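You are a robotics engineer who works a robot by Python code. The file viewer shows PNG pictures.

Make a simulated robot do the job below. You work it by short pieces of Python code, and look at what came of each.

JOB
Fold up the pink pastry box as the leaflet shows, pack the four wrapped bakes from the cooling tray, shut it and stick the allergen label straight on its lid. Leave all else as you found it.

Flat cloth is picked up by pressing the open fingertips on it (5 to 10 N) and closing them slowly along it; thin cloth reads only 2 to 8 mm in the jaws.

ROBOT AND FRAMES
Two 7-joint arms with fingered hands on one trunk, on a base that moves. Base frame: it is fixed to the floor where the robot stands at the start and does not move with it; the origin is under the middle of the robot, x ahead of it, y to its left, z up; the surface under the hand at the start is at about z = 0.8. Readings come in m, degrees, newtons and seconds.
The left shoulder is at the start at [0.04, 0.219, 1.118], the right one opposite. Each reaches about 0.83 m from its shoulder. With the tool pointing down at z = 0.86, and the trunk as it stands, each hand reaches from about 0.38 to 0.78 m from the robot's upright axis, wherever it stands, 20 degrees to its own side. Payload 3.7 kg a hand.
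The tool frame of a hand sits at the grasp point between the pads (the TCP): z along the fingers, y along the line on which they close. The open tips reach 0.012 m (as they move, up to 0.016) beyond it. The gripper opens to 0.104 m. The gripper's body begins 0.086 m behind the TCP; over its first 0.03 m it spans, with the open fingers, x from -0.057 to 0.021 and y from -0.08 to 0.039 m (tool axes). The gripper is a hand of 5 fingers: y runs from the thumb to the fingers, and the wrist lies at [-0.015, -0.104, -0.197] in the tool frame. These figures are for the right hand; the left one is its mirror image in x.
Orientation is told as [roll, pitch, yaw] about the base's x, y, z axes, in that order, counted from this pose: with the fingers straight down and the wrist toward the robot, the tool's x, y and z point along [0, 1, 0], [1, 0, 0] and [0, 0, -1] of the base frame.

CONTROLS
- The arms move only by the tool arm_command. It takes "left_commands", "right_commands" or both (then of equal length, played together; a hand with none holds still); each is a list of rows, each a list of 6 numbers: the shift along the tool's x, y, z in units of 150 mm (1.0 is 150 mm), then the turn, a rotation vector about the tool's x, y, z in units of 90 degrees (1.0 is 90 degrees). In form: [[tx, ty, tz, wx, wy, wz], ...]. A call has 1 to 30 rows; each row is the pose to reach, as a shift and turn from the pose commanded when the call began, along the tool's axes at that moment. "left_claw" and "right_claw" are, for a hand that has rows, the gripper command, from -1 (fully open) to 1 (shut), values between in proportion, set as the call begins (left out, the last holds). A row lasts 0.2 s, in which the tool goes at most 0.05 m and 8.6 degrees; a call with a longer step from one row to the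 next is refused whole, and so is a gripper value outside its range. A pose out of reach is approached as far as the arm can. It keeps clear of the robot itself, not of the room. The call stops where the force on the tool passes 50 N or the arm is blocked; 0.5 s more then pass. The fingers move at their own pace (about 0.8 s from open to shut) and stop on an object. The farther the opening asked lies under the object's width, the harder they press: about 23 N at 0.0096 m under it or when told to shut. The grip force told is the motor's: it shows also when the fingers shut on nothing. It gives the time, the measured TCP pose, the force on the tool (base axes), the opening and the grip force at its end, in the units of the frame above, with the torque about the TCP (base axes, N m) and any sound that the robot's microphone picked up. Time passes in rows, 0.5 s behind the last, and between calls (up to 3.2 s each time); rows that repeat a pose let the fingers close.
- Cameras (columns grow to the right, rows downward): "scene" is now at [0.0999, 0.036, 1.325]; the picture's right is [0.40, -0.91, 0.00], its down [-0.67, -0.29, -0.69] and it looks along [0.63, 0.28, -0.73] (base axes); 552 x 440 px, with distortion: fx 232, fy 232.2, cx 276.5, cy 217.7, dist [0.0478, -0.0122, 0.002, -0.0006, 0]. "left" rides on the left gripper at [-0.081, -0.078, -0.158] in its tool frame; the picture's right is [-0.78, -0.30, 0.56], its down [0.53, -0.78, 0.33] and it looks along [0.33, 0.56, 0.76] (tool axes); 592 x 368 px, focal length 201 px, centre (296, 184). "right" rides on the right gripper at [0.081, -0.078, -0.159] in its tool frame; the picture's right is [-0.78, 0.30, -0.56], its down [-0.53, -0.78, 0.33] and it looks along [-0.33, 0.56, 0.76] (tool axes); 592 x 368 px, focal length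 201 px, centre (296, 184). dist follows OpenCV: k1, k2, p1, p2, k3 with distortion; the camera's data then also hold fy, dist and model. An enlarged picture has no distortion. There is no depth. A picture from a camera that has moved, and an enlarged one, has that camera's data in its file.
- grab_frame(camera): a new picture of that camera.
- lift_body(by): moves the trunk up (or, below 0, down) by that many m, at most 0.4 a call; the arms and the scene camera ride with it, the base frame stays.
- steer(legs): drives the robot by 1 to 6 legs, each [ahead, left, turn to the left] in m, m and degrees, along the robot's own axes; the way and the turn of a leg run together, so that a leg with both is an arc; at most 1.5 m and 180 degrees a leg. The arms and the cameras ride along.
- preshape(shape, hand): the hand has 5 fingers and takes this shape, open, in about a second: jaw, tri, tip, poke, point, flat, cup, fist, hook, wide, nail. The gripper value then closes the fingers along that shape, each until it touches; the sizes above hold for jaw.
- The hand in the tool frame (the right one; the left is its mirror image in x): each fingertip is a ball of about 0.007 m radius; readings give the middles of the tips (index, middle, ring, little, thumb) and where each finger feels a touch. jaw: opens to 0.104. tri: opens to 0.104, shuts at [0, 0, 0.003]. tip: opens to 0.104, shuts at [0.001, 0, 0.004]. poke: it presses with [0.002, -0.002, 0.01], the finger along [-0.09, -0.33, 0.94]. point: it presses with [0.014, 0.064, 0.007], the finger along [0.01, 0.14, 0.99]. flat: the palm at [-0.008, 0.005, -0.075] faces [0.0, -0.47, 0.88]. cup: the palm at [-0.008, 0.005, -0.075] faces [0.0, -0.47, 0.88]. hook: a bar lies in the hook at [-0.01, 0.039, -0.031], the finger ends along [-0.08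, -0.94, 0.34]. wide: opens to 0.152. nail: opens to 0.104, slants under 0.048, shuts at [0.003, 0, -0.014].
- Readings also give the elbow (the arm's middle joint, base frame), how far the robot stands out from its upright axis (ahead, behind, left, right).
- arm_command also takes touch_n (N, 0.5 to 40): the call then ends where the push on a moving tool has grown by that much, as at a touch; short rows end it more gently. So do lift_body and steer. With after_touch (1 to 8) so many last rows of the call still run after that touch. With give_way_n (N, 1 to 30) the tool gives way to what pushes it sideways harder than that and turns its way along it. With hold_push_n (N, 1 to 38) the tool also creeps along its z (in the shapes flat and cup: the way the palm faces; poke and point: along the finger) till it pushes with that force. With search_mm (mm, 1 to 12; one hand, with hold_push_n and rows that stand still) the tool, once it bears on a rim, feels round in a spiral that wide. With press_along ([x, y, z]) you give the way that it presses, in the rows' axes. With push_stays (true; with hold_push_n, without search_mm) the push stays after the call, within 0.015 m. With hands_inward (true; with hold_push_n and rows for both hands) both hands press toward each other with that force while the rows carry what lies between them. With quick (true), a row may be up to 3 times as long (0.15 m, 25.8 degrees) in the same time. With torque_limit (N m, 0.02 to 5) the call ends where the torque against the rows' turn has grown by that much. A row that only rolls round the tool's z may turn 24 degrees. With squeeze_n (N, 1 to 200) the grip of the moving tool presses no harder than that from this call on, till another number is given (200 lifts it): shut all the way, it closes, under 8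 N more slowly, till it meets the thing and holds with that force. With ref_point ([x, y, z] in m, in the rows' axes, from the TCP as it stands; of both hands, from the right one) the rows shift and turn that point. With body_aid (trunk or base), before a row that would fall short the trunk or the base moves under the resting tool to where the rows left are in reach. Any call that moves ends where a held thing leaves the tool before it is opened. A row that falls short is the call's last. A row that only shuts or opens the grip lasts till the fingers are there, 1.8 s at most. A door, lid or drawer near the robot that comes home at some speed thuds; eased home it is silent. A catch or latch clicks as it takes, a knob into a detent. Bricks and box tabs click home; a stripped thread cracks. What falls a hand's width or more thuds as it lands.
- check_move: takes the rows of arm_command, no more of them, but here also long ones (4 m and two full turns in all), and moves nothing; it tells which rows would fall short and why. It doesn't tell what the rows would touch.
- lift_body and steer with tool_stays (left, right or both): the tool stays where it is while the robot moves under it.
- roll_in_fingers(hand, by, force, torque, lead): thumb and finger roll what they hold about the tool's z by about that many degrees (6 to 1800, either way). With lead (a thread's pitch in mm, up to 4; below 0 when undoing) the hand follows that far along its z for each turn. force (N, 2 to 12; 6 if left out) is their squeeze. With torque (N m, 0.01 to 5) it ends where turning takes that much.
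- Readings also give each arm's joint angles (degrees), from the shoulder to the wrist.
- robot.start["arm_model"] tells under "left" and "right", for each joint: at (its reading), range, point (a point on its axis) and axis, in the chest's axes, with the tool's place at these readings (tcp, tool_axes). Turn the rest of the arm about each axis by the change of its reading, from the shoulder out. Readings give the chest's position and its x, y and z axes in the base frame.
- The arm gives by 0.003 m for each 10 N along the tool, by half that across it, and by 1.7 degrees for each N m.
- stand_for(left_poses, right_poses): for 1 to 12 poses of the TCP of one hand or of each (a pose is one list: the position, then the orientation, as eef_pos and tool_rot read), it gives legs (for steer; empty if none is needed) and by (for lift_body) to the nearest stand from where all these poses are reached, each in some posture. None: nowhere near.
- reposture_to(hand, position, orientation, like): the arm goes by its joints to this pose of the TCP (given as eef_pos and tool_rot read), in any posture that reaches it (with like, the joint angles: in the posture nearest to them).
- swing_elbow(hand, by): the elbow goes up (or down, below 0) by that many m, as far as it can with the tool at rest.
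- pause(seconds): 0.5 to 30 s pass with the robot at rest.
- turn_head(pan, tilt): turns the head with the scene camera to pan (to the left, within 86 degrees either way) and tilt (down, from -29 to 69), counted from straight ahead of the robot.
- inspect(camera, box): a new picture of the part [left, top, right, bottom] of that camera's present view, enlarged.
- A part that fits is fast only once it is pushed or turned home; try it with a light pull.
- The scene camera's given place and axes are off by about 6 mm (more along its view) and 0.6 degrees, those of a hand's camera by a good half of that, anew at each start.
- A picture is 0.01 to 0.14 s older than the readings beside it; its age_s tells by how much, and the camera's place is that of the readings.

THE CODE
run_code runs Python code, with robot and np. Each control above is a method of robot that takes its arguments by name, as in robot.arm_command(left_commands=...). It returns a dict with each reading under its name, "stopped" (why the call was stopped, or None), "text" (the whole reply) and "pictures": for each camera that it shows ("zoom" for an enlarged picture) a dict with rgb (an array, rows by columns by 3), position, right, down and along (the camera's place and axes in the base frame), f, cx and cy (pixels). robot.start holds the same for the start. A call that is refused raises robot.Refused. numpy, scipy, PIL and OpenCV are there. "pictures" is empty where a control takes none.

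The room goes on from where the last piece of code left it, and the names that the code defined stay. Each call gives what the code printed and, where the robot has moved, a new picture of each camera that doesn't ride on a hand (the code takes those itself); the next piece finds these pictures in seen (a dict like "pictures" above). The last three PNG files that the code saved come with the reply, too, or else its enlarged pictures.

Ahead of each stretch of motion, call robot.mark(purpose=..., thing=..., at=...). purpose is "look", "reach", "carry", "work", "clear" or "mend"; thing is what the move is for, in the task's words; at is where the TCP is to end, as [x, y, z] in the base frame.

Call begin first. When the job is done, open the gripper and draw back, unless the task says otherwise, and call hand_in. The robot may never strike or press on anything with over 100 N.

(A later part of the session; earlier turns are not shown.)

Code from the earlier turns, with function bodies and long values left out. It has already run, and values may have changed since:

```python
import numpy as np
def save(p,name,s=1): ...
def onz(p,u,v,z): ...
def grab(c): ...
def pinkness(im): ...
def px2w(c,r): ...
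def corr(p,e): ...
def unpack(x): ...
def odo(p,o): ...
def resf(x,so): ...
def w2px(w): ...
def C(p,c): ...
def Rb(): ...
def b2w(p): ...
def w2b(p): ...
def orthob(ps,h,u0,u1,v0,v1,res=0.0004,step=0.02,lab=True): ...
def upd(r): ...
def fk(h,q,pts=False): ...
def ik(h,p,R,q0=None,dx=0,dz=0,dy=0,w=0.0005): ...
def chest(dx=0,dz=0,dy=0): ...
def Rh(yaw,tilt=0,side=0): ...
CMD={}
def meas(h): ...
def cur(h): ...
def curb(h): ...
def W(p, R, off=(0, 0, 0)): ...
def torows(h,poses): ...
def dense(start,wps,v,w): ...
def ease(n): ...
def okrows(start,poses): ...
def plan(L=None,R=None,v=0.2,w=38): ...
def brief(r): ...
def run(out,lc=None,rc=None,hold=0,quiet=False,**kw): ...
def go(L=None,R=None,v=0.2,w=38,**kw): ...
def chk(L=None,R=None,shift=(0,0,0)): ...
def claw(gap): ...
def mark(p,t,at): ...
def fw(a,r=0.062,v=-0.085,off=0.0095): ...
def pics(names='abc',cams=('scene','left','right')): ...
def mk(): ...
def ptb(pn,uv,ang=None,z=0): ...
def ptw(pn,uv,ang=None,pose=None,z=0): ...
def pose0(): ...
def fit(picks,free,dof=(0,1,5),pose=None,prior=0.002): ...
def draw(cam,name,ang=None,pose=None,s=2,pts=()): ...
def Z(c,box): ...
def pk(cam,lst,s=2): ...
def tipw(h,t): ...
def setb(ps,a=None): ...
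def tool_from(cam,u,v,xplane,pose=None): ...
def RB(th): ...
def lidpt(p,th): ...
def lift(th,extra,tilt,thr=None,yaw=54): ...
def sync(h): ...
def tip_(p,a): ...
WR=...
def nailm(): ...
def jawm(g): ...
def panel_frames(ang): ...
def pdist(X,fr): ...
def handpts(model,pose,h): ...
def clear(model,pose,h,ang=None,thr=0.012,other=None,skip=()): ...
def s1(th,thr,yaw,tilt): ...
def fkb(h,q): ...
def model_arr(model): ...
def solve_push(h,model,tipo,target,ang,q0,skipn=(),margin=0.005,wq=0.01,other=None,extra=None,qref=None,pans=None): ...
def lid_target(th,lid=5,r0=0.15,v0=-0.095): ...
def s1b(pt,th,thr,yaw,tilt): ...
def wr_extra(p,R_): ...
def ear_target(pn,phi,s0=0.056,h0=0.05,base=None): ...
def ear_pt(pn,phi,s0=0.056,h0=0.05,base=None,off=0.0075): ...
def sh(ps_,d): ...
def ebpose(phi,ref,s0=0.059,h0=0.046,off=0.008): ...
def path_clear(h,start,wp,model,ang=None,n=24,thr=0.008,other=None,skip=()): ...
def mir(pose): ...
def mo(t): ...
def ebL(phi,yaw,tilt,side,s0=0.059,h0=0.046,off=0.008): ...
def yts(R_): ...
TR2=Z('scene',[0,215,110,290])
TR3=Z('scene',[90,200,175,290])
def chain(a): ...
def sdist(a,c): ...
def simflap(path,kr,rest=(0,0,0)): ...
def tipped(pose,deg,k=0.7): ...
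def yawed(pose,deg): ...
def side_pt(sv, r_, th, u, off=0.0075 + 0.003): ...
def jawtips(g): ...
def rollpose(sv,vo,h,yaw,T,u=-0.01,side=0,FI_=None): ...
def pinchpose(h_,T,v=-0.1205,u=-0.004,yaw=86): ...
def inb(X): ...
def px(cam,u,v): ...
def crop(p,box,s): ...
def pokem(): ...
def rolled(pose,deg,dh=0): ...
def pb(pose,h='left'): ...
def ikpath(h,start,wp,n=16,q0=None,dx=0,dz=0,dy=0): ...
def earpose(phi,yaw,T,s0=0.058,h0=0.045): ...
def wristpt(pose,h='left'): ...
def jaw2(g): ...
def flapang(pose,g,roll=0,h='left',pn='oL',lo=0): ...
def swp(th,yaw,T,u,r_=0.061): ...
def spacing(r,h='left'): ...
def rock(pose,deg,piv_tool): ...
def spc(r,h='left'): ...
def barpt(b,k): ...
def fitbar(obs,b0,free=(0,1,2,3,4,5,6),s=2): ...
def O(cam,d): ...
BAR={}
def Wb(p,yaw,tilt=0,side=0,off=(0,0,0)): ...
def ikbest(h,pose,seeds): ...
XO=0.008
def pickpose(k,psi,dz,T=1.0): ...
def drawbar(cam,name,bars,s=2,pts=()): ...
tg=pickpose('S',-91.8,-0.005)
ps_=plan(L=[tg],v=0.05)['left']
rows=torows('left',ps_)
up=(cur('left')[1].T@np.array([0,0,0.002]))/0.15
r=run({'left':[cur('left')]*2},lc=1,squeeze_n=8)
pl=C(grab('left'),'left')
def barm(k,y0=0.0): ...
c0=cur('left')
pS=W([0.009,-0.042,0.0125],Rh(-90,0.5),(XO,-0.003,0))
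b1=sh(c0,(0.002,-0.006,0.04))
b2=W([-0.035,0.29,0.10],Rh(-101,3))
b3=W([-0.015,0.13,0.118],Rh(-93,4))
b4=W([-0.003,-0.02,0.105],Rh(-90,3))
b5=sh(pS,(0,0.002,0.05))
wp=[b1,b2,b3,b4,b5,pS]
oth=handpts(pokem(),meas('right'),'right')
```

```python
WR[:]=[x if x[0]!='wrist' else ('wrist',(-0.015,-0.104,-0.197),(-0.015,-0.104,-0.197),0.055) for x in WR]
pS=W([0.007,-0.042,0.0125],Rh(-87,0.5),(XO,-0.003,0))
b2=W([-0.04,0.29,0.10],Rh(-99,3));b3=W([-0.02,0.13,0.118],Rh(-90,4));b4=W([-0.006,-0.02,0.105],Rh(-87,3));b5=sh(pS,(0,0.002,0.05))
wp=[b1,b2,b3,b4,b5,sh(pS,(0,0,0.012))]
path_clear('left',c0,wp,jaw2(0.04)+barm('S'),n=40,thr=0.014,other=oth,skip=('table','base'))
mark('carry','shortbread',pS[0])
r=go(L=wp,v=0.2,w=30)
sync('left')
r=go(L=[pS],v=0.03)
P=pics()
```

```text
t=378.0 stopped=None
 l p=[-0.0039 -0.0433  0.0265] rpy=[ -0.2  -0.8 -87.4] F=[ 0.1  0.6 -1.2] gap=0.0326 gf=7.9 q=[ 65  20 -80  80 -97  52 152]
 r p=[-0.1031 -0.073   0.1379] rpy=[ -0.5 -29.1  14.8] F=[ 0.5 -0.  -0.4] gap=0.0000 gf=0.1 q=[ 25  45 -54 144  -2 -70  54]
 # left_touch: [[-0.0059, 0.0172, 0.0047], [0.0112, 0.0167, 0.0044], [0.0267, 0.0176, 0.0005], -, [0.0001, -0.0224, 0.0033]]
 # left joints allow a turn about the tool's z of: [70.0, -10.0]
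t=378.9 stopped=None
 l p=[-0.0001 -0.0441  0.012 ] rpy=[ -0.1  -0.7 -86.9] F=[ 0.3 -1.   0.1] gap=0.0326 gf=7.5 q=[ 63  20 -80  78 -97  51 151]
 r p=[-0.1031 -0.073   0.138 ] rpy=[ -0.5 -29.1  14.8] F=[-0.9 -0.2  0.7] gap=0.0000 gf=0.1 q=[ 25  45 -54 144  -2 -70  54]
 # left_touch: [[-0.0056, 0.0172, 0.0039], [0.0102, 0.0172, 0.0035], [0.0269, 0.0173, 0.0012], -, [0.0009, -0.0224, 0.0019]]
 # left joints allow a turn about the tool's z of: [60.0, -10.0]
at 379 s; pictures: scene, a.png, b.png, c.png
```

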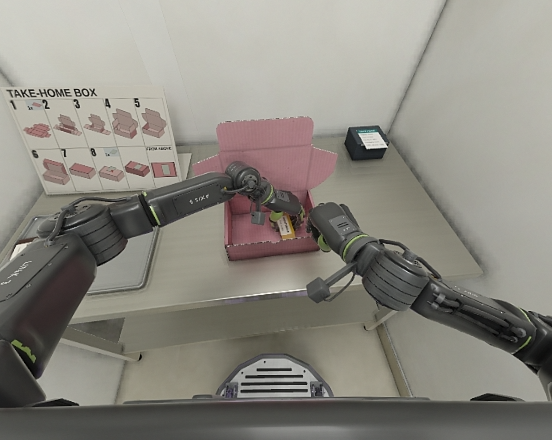

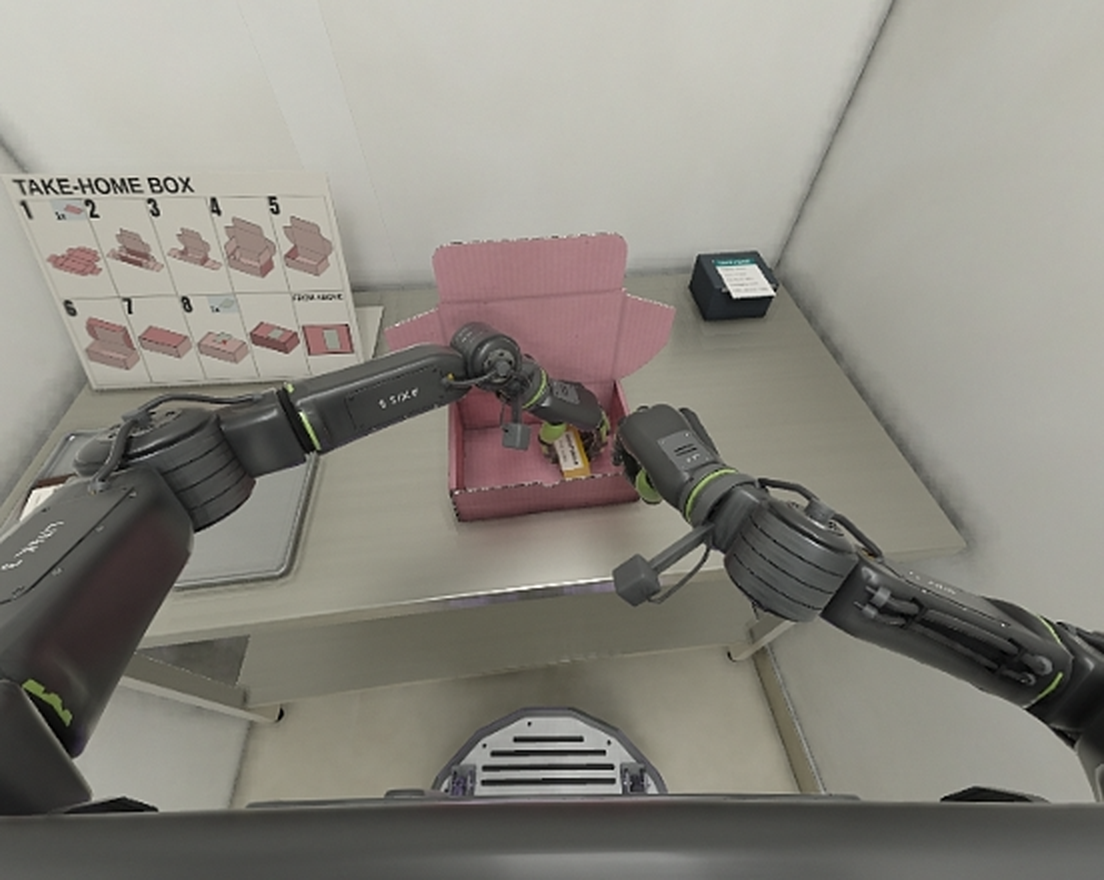

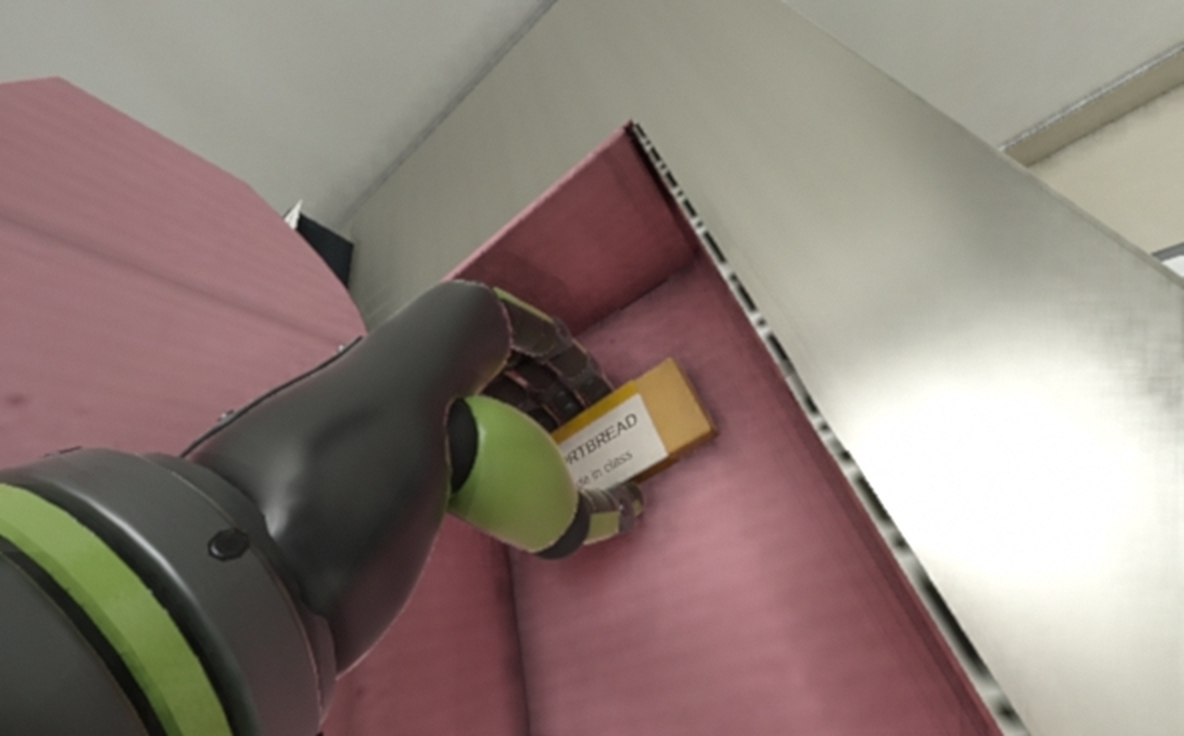

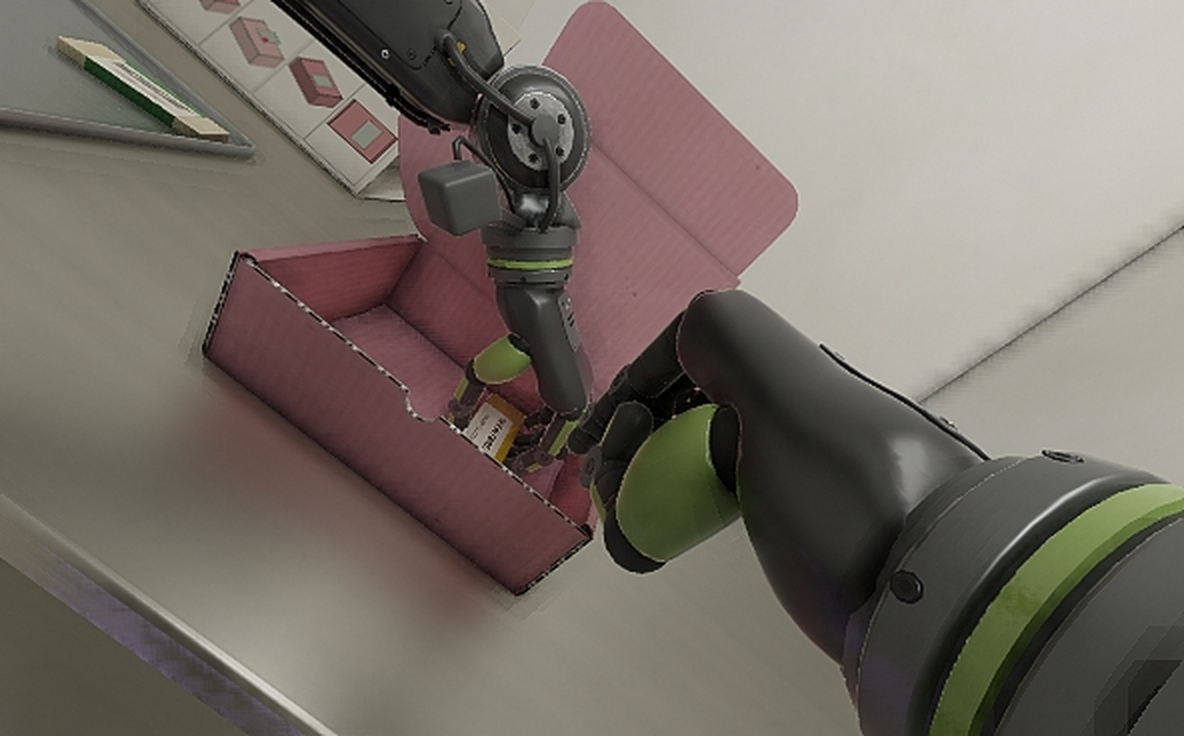

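```python
sync('left');c0=cur('left');ZT=0.805
a1=sh(c0,(-0.002,0.004,0.05));a2=W([-0.012,-0.015,0.1],Rh(-85,4));a3=W([-0.03,0.14,0.112],Rh(-72,6));a4=W([-0.03,0.38,0.09],Rh(-42,5))
a5=pickpose('T',-5.2,0.04)
path_clear('left',c0,[a1,a2,a3,a4,a5],jaw2(0.07),n=40,thr=0.012,other=oth,skip=('table','base'))
pT=W([0.007,0.036,0.0125],Rh(-87,0.5),(XO,-0.003,0))
back=[pickpose('T',-5.2,0),pickpose('T',-8,0.04),a4,a3,W([-0.006,0.045,0.105],Rh(-85,3)),pT]
chk(L=[a1,a2,a3,a4,a5]+back)
q=ikpath('left',c0,[a1,a2,a3,a4,a5],n=12)
```

```text
0.00 [-0.001 -0.045  0.012] {'ixD/iR': 9, 'ixP/iR': 9, 'miD/iR': 10, 'miP/iR': 10, 'riD/iR': 11, 'riP/iR': 11, 'liD/iR': 12, 'liP/iR': 12}
 0.03 [-0.001 -0.045  0.03 ] {'ixD/iR': 9, 'ixP/iR': 9, 'miD/iR': 10, 'miP/iR': 10, 'riD/iR': 11, 'riP/iR': 11}
 0.05 [-0.002 -0.044  0.046] {'ixD/sR': 11, 'ixP/sR': 11, 'miD/sR': 12, 'miP/sR': 12, 'ixD/iR': 11, 'ixP/iR': 11, 'miD/iR': 12, 'miP/iR': 12}
every row is in reach
left fingertips at the last pose, as now bent (base frame): [[0.488, 0.345, 0.813], [0.504, 0.35, 0.813], [0.519, 0.355, 0.816], [0.533, 0.363, 0.829], [0.478, 0.395, 0.814]]
0.00 [-0.001 -0.045  0.012] [-87.   1.  -0.] [ 63  19 -80  76 -97  51 150] 0.0000 0.0
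0.09 [-0.004 -0.039  0.069] [-87.   1.  -0.] [ 68  22 -78  83 -95  56 155] 0.0000 0.0
0.18 [-0.015 -0.001  0.103] [-84.   4.  -0.] [ 68  32 -75  95 -95  55 160] 0.0000 0.0
0.27 [-0.024  0.054  0.109] [-80.   5.   0.] [ 66  43 -74 104 -95  53 163] 0.0000 0.0
0.36 [-0.029  0.116  0.112] [-74.   6.   0.] [ 64  54 -72 111 -94  50 163] 0.0000 0.0
0.45 [-0.03   0.174  0.111] [-68.   6.  -0.] [ 61  64 -71 114 -91  47 162] 0.0000 0.0
0.55 [-0.03   0.232  0.108] [-62.   6.   0.] [ 59  74 -70 115 -88  43 159] 0.0000 0.0
0.64 [-0.03   0.29   0.102] [-55.   6.   0.] [ 57  82 -71 114 -84  38 157] 0.0000 0.0
0.73 [-0.03   0.347  0.095] [-47.   5.   0.] [ 55  88 -72 112 -80  34 154] 0.0000 0.0
0.82 [-0.029  0.403  0.086] [-39.   5.  -0.] [ 53  93 -75 108 -75  30 151] 0.0000 0.0
0.91 [-0.022  0.459  0.071] [-30.   3.  -0.] [ 52  94 -76 101 -73  28 152] 0.0000 0.0
1.00 [-0.012  0.513  0.053] [-20.   1.   0.] [ 51  93 -77  93 -74  27 157] 0.0000 0.0
at 379 s; pictures: scene
```

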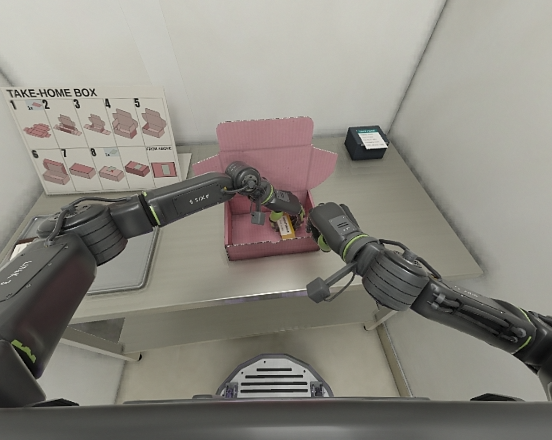

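```python
mark('reach','brittle',pickpose('T',-5.2,0)[0])
out=plan(L=[a1,a2,a3,a4,a5],v=0.22,w=36);out['left']=[c0]+out['left']
r=run(out,lc=claw(0.069))
print(r['left_fingertips'],sync('left'))
P=pics();drawbar(P['l'],'b.png',[BAR[k] for k in 'NTB'])
```

```text
t=384.2 stopped=None
 l p=[-0.0137  0.5123  0.0541] rpy=[  0.4  -1.2 -19.8] F=[-1.5 -0.6  0.2] gap=0.0672 gf=0.1 q=[ 44  94 -71  96 -76  26 159]
 r p=[-0.1027 -0.0722  0.1364] rpy=[ -0.5 -29.1  15. ] F=[-0.8 -0.1 -0.3] gap=0.0000 gf=0.0 q=[ 25  45 -54 144  -2 -70  54]
 # left joints allow a turn about the tool's z of: [340.0, 0.0]
[[-0.0059, 0.0413, 0.0042], [0.0108, 0.0418, 0.0044], [0.0274, 0.0427, -0.0005], [0.0421, 0.0434, -0.0134], [-0.0006, -0.0419, 0.0028]] [0.0009 0.001  0.0015]
at 384 s; pictures: scene, a.png, c.png, b.png
```

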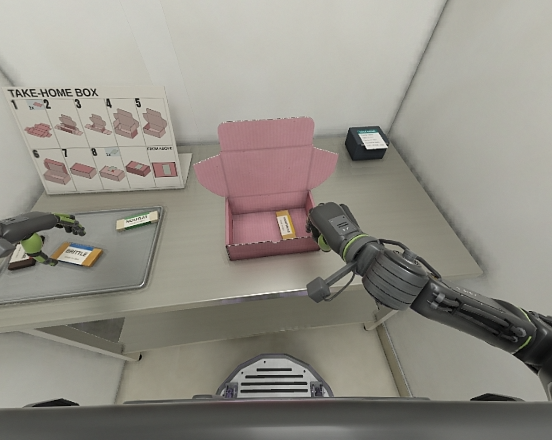

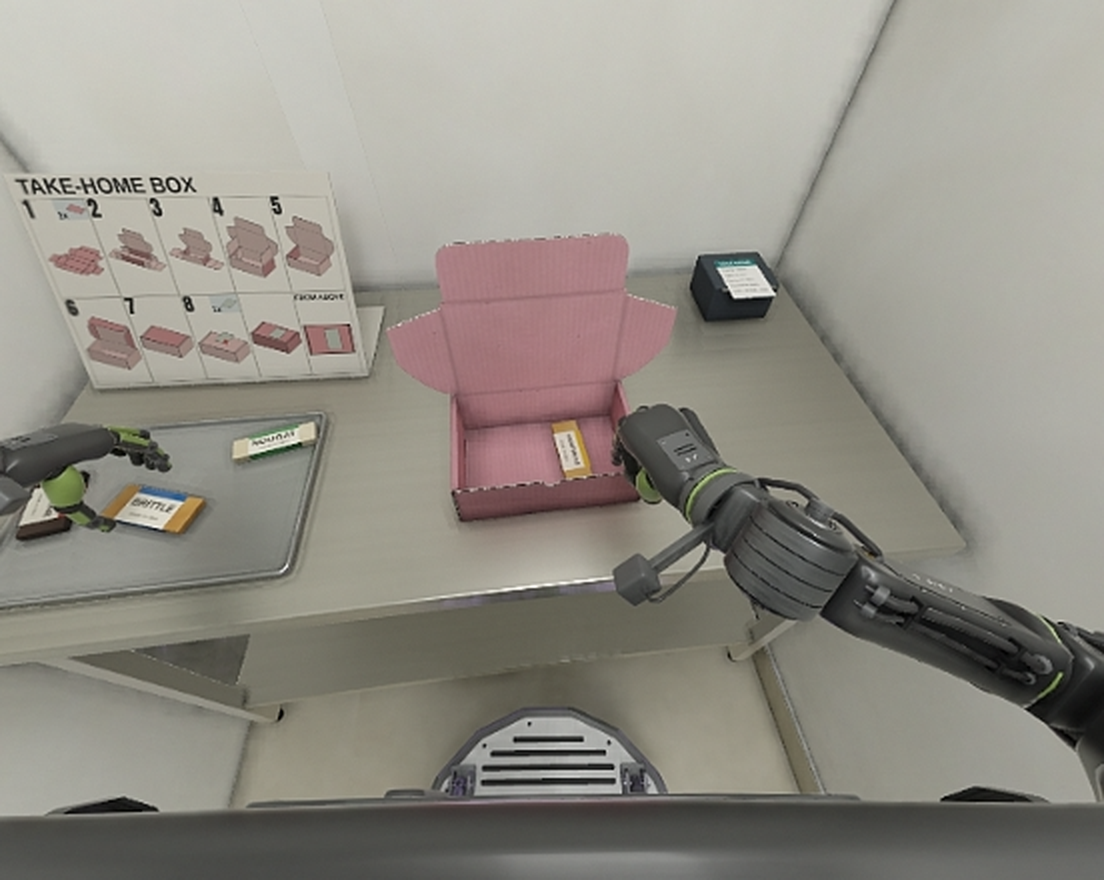

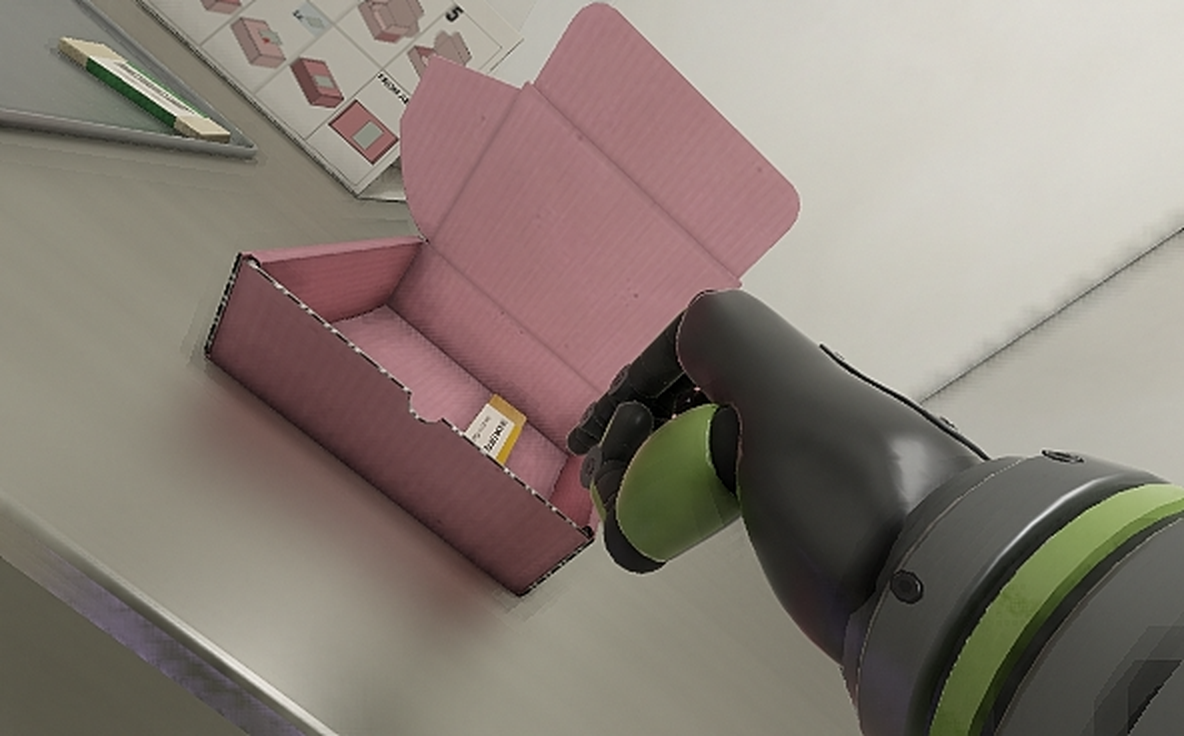

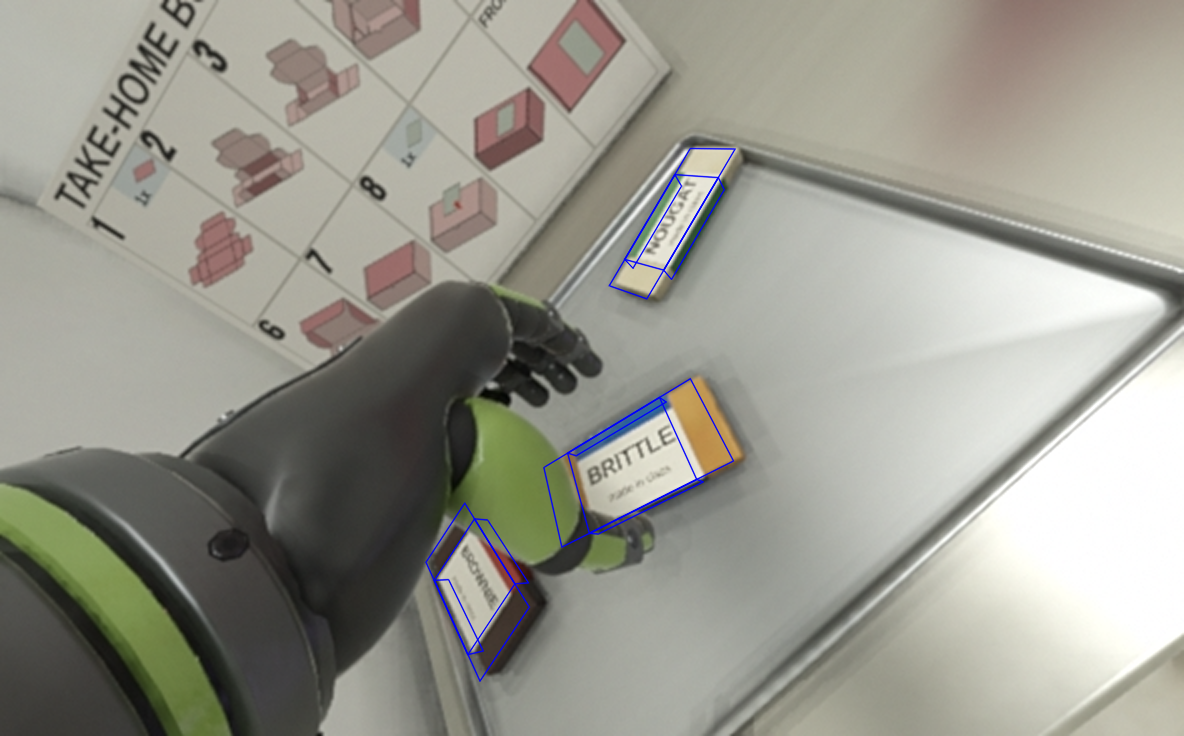

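```python
z1=Z('left',[270,175,390,275]);save(z1,'a.png',2)
z2=Z('left',[200,245,300,345]);save(z2,'b.png',2)
z3=Z('left',[290,60,390,160]);save(z3,'c.png',2)
```

```text
at 384 s; pictures: a.png, b.png, c.png
```

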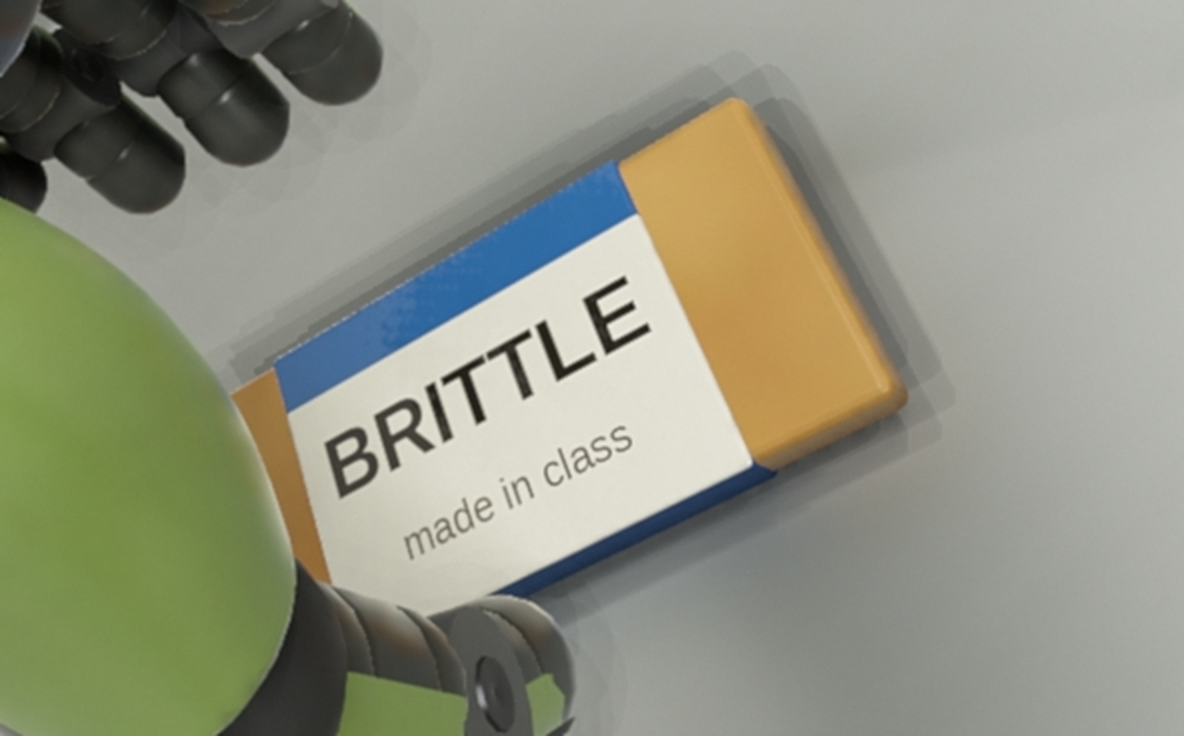

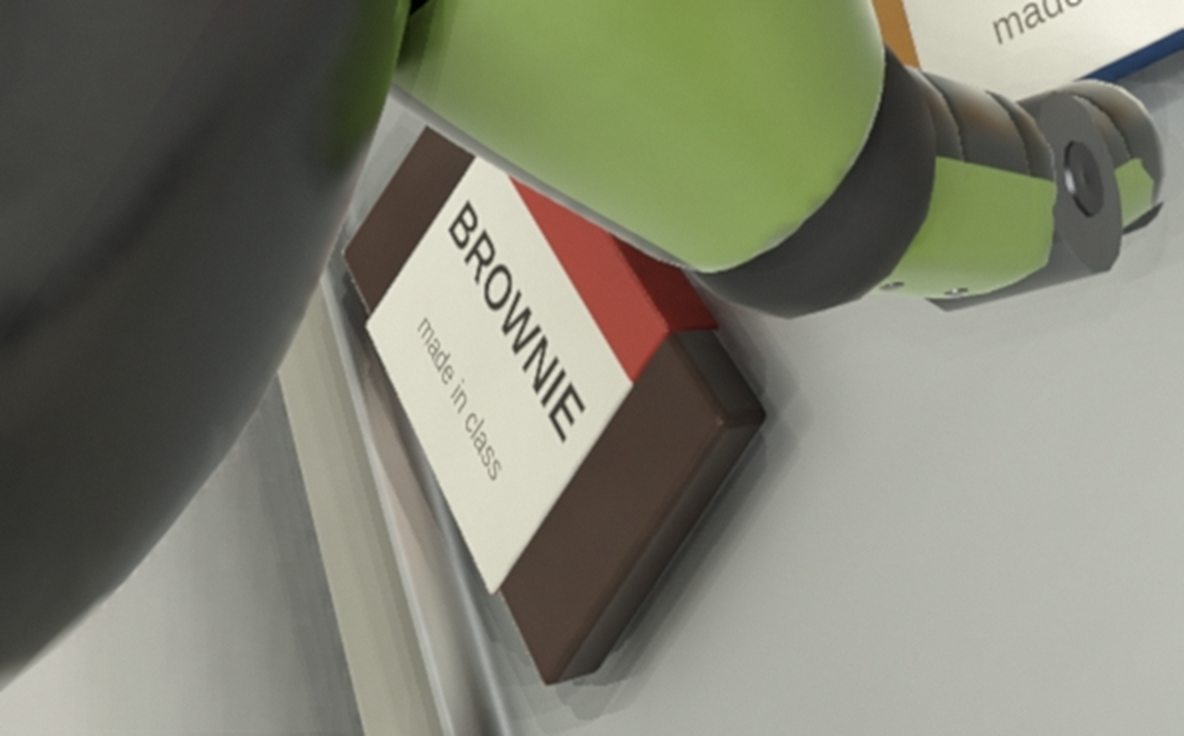

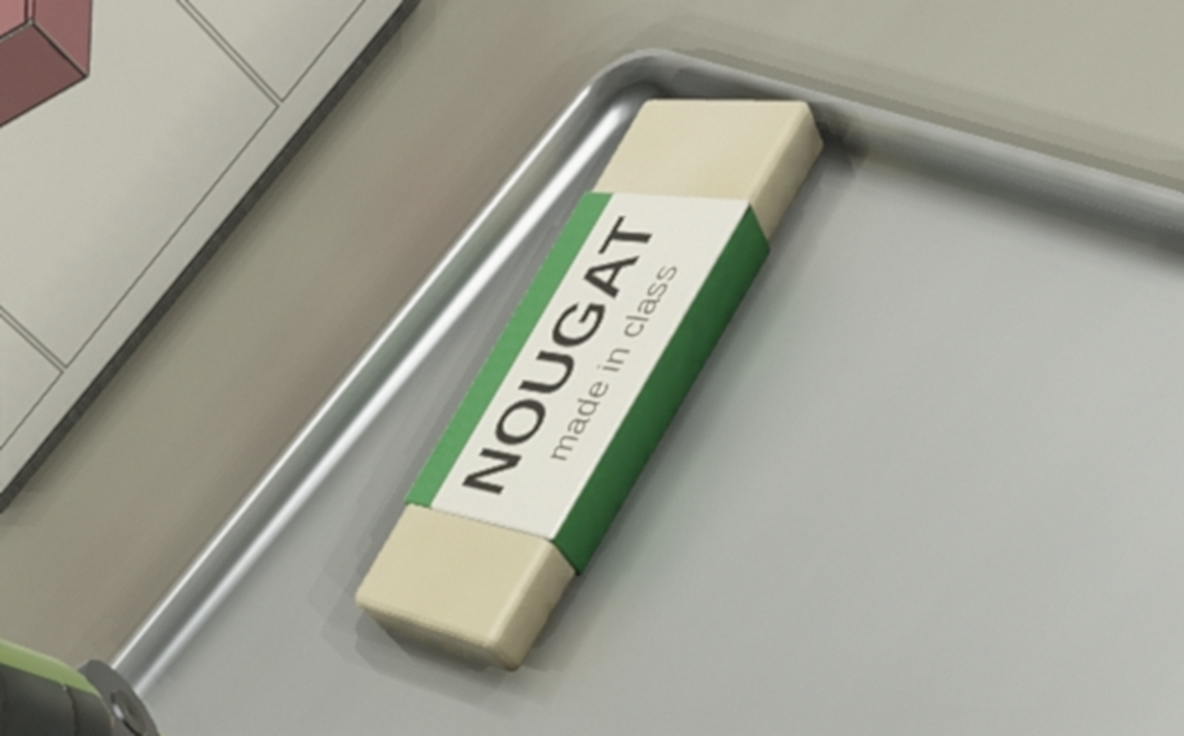

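```python
for k in BAR: BAR[k][7]=0.805
BAR['T']=fitbar(O(z1,{'-s+T':(274,361),'+s+T':(614,160),'+s-T':(754,463),'+s-0':(777,474),'+l+T':(735,95),'+l-T':(885,398)}),BAR['T'],(0,1,2,3,4,5))
BAR['B']=fitbar(O(z2,{'-s-T':(366,322),'+s-T':(493,594),'+s+T':(671,331),'+s+0':(720,325),'+l+T':(722,424),'+l-T':(545,685),'-l-T':(343,253)}),BAR['B'],(0,1,2,3,4,5))
BAR['N']=fitbar(O(z3,{'-s+T':(405,502),'+s+T':(586,191),'+s-T':(750,204),'-s-T':(553,541),'-s-0':(579,576),'+s-0':(771,243),'-l+T':(354,601),'+l+T':(645,99),'+l-T':(808,101),'-l-T':(497,651)}),BAR['N'],(0,1,2,3,4,5))
for zz in (0.811,0.814):
    print(zz,'left rim',[onz(*px(z2,u,v),zz).round(3) for u,v in [(328,290),(470,736)]],[onz(*px(TR2,u,v),zz).round(3) for u,v in [(320,85),(0,590)]])
    print(zz,'back rim',[onz(*px(z3,u,v),zz).round(3) for u,v in [(585,95),(112,668)]],[onz(*px(TR3,u,v),zz).round(3) for u,v in [(790,60),(0,120)]])
    print(zz,'right rim',[onz(*px(z3,u,v),zz).round(3) for u,v in [(700,62),(1184,200)]],[onz(*px(TR3,u,v),zz).round(3) for u,v in [(830,100),(748,450)]])
for k,psi in [('B',113),('N',27)]:
    p,R_=pickpose(k,psi,0)
    print(k,[(p+R_@np.array(t))[:2].round(3) for t in [(-0.006,BAR[k][5]+0.017,0),(0.011,BAR[k][5]+0.017,0),(0.028,BAR[k][5]+0.017,0)]],[barpt(BAR[k],c_).round(3) for c_ in ('-l-T','+l-T','-l+T','+l+T')])
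```

```text
[  0.3545   0.8338 -96.2705   0.054    0.0341   0.0245   0.0089   0.805 ] res [0.1 0.5 0.2 0.3 0.5 0.5]
[  0.346    0.961  202.9756   0.0442   0.0276   0.0253   0.0117   0.805 ] res [0.9 0.6 0.3 0.6 0.9 0.9 0.6]
[  0.476    0.732  -62.2827   0.0543   0.0338   0.0174   0.0115   0.805 ] res [0.7 0.5 0.5 0.2 0.4 0.7 0.4 0.5 0.5 1. ]
0.811 left rim [array([0.375, 1.013, 0.811]), array([0.295, 0.99 , 0.811])] [array([0.45 , 1.036, 0.811]), array([0.297, 0.999, 0.811])]
0.811 back rim [array([0.537, 0.696, 0.811]), array([0.504, 0.84 , 0.811])] [array([0.539, 0.702, 0.811]), array([0.485, 0.933, 0.811])]
0.811 right rim [array([0.52 , 0.679, 0.811]), array([0.422, 0.656, 0.811])] [array([0.525, 0.682, 0.811]), array([0.4  , 0.653, 0.811])]
0.814 left rim [array([0.373, 1.009, 0.814]), array([0.295, 0.987, 0.814])] [array([0.448, 1.032, 0.814]), array([0.296, 0.995, 0.814])]
0.814 back rim [array([0.533, 0.697, 0.814]), array([0.5  , 0.839, 0.814])] [array([0.536, 0.7  , 0.814]), array([0.483, 0.93 , 0.814])]
0.814 right rim [array([0.516, 0.68 , 0.814]), array([0.42 , 0.658, 0.814])] [array([0.522, 0.68 , 0.814]), array([0.398, 0.651, 0.814])]
B [array([0.342, 1.005]), array([0.327, 0.999]), array([0.311, 0.992])] [array([0.377, 1.001, 0.817]), array([0.295, 0.967, 0.817]), array([0.396, 0.955, 0.817]), array([0.315, 0.92 , 0.817])]
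N [array([0.513, 0.735]), array([0.505, 0.75 ]), array([0.498, 0.765])] [array([0.435, 0.772, 0.817]), array([0.486, 0.676, 0.817]), array([0.466, 0.788, 0.817]), array([0.517, 0.692, 0.817])]
at 384 s; pictures: none, as the robot has not moved
```

```python
def descend_touch(h,tg,pre=None,tn=3):
    if pre is not None: go(**{h[0].upper():[pre]},v=0.08,quiet=True)
    ps_=plan(**{h[0].upper():[tg]},v=0.04)[h]
    r=upd(robot.arm_command(**{h+'_commands':torows(h,ps_)},touch_n=tn));brief(r)
    CMD.pop(h,None);d=sync(h);print('meas',meas(h)[0],'cmd',cur(h)[0]);return r
r=descend_touch('left',pickpose('T',-6.2,-0.005,1.2),pre=pickpose('T',-6.2,0.008,1.2))
```

```text
t=386.5 stopped=stopped in row 2 (left hand): the force on the tool changed by as much as was asked; the commanded pose now lies on the row's line, as far along as the tool got
 l p=[-0.0145  0.506   0.0117] rpy=[ -0.1  -0.9 -20.7] F=[ 0.2 -0.1  1.5] gap=0.0671 gf=0.0 q=[ 41  90 -73  92 -73  22 155]
 r p=[-0.1024 -0.0717  0.1365] rpy=[ -0.5 -29.1  15. ] F=[ 0.5  0.5 -0.1] gap=0.0000 gf=0.0 q=[ 25  45 -54 144  -2 -70  54]
 # left_touch: [-, -, -, -, [-0.0044, -0.0466, 0.011]]
 # left joints allow a turn about the tool's z of: [0.0, 0.0]
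 # stopped in row 2 (left hand): the force on the tool changed by as much as was asked; the commanded pose now lies on the row's line, as far along as the tool got
meas [0.3536 0.8229 0.8152] cmd [0.3533 0.8255 0.8161]
at 387 s; pictures: scene
```

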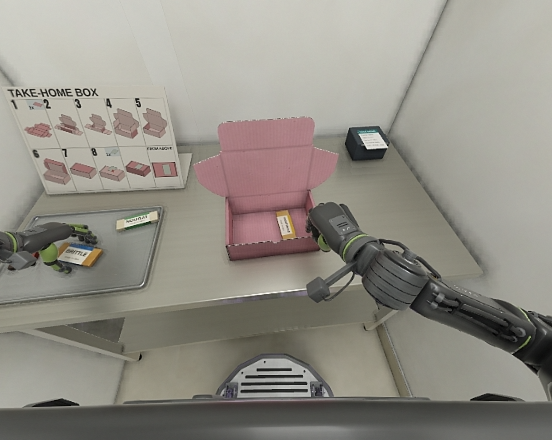

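```python
c=sh(cur('left'),(0,0,-0.0018))
r=run({'left':[c]*2},lc=1,squeeze_n=8)
print(spc(r),meas('left')[0])
pl=C(grab('left'),'left');drawbar(pl,'b.png',[BAR['T']])
```

```text
t=387.4 stopped=None
 l p=[-0.0149  0.5061  0.0118] rpy=[ -0.1  -0.8 -20.7] F=[-0.4  0.4  3. ] gap=0.0515 gf=0.1 q=[ 41  90 -73  92 -73  22 155]
 r p=[-0.103  -0.072   0.1365] rpy=[ -0.5 -29.1  15. ] F=[ 0.7  1.2 -0.2] gap=0.0000 gf=0.1 q=[ 25  45 -54 144  -2 -70  54]
 # left_touch: [-, [0.0071, 0.0307, 0.0125], -, -, [-0.004, -0.0396, 0.0105]]
 # left joints allow a turn about the tool's z of: [0.0, 0.0]
0.0703 [0.3532 0.8229 0.8153]
at 387 s; pictures: scene, b.png
```

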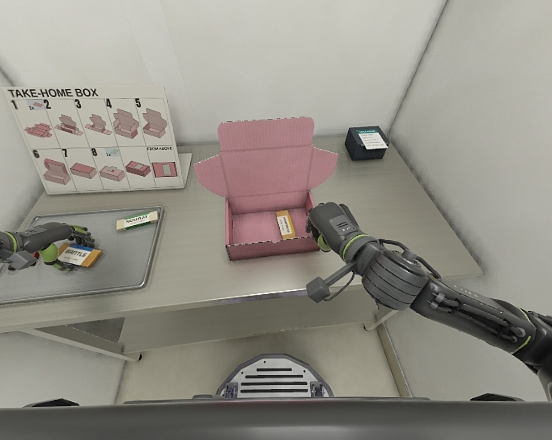

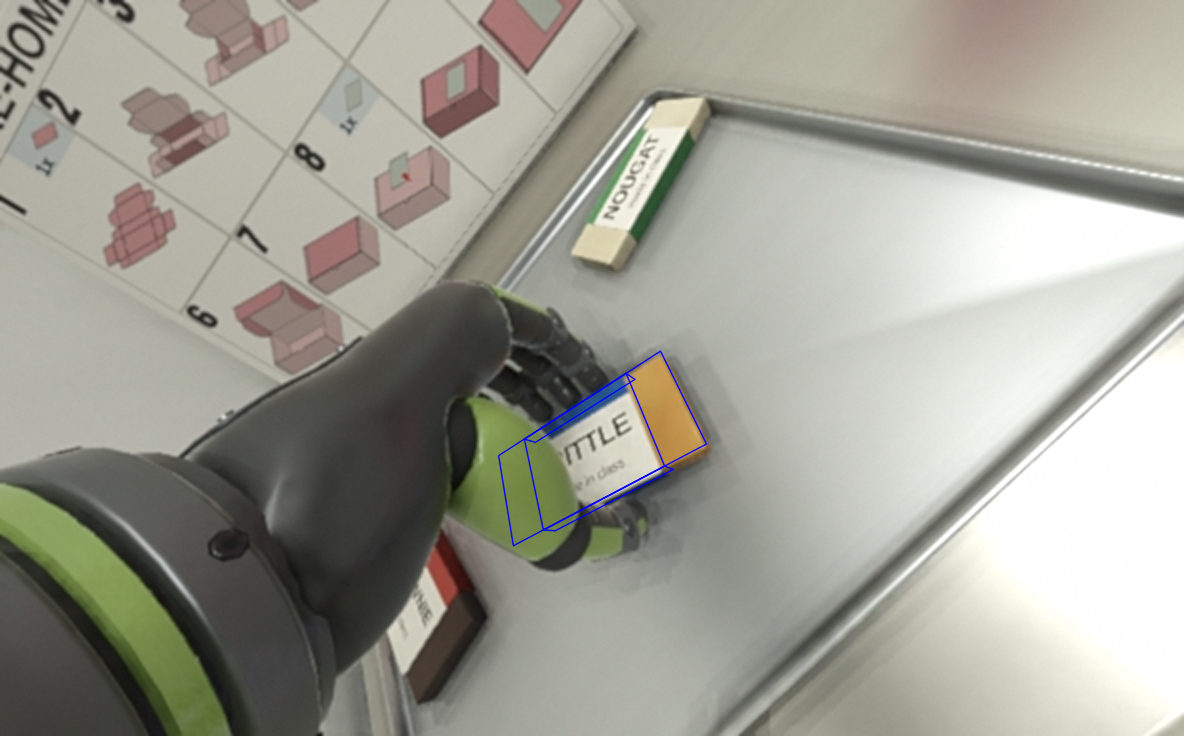

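```python
r=upd(robot.pause(seconds=0.5));brief(r);print(spc(r),r['left_fingertips'])
```

```text
t=387.9 stopped=None
 l p=[-0.0141  0.5058  0.0119] rpy=[  0.   -0.9 -20.7] F=[-1.1 -0.1  3.5] gap=0.0454 gf=7.5 q=[ 41  90 -73  92 -73  22 154]
 r p=[-0.1027 -0.0721  0.1365] rpy=[ -0.5 -29.1  15. ] F=[ 0.7 -0.3 -0.2] gap=0.0000 gf=0.0 q=[ 25  45 -54 144  -2 -70  54]
 # left_mean force: [-0.37, -0.05, 3.66]
 # left_touch: [[-0.0061, 0.0208, 0.004], [0.0084, 0.023, 0.008], -, -, [-0.002, -0.0356, 0.0082]]
 # right_mean force: [-0.04, 0.07, 0.08]
0.0575 [[-0.0056, 0.0274, 0.0046], [0.0114, 0.0269, 0.0037], [0.0273, 0.028, -0.0001], [0.0418, 0.0266, -0.0123], [-0.0008, -0.0358, 0.0033]]
at 388 s; pictures: scene
```

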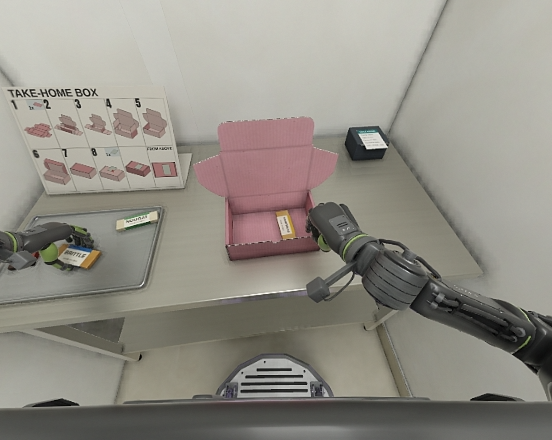

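```python
sync('left');c0=cur('left')
pT=W([0.007,0.034,0.0118],Rh(-87,0.9),(XO,-0.004,0))
b1=sh(c0,(0,-0.004,0.035));b2=W([-0.03,0.38,0.092],Rh(-44,4));b3=W([-0.035,0.17,0.118],Rh(-70,5));b4=W([-0.008,0.045,0.108],Rh(-85,3));b5=sh(pT,(0,0.001,0.05))
wp=[b1,b2,b3,b4,b5,sh(pT,(0,0,0.012))]
path_clear('left',c0,wp,jaw2(0.05)+barm('T'),n=40,thr=0.012,other=oth,skip=('table','base'))
t=robot.check_move(left_commands=torows('left',wp))['text'];print(t[:60])
assert t.startswith('every row')
mark('carry','brittle',pT[0])
r=go(L=wp,v=0.2,w=32)
if not r['stopped']:
    sync('left');r=go(L=[pT],v=0.03)
P=pics()
```

```text
every row is in reach
left fingertips at the last pose, as n
t=392.5 stopped=None
 l p=[-0.003   0.0271  0.0264] rpy=[  0.2  -1.4 -87.3] F=[-0.4 -0.3 -0.8] gap=0.0430 gf=7.8 q=[ 59  31 -72  88 -96  56 147]
 r p=[-0.1019 -0.0738  0.1373] rpy=[ -0.4 -29.   14.7] F=[-0.5  0.5 -0.4] gap=0.0000 gf=0.0 q=[ 25  45 -54 144  -2 -70  54]
 # left_touch: [[-0.0061, 0.0215, 0.0041], [0.0108, 0.0223, 0.0041], [0.0275, 0.0219, 0.0024], -, [0.001, -0.0271, 0.0031]]
 # left joints allow a turn about the tool's z of: [210.0, -10.0]
t=393.5 stopped=None
 l p=[-0.0018  0.0302  0.0124] rpy=[ -0.4  -0.7 -87.2] F=[0.4 0.1 0.2] gap=0.0430 gf=8.1 q=[ 58  30 -73  85 -96  55 145]
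 r p=[-0.1019 -0.0738  0.1373] rpy=[ -0.4 -29.   14.7] F=[-0.1 -0.5  0.4] gap=0.0000 gf=0.0 q=[ 25  45 -54 144  -2 -70  54]
 # left_touch: [[-0.0058, 0.0217, 0.004], [0.0109, 0.0219, 0.0039], [0.0265, 0.0218, 0.002], -, [0.0001, -0.0284, 0.003]]
 # left joints allow a turn about the tool's z of: [200.0, -40.0]
at 393 s; pictures: scene, a.png, b.png, c.png
```

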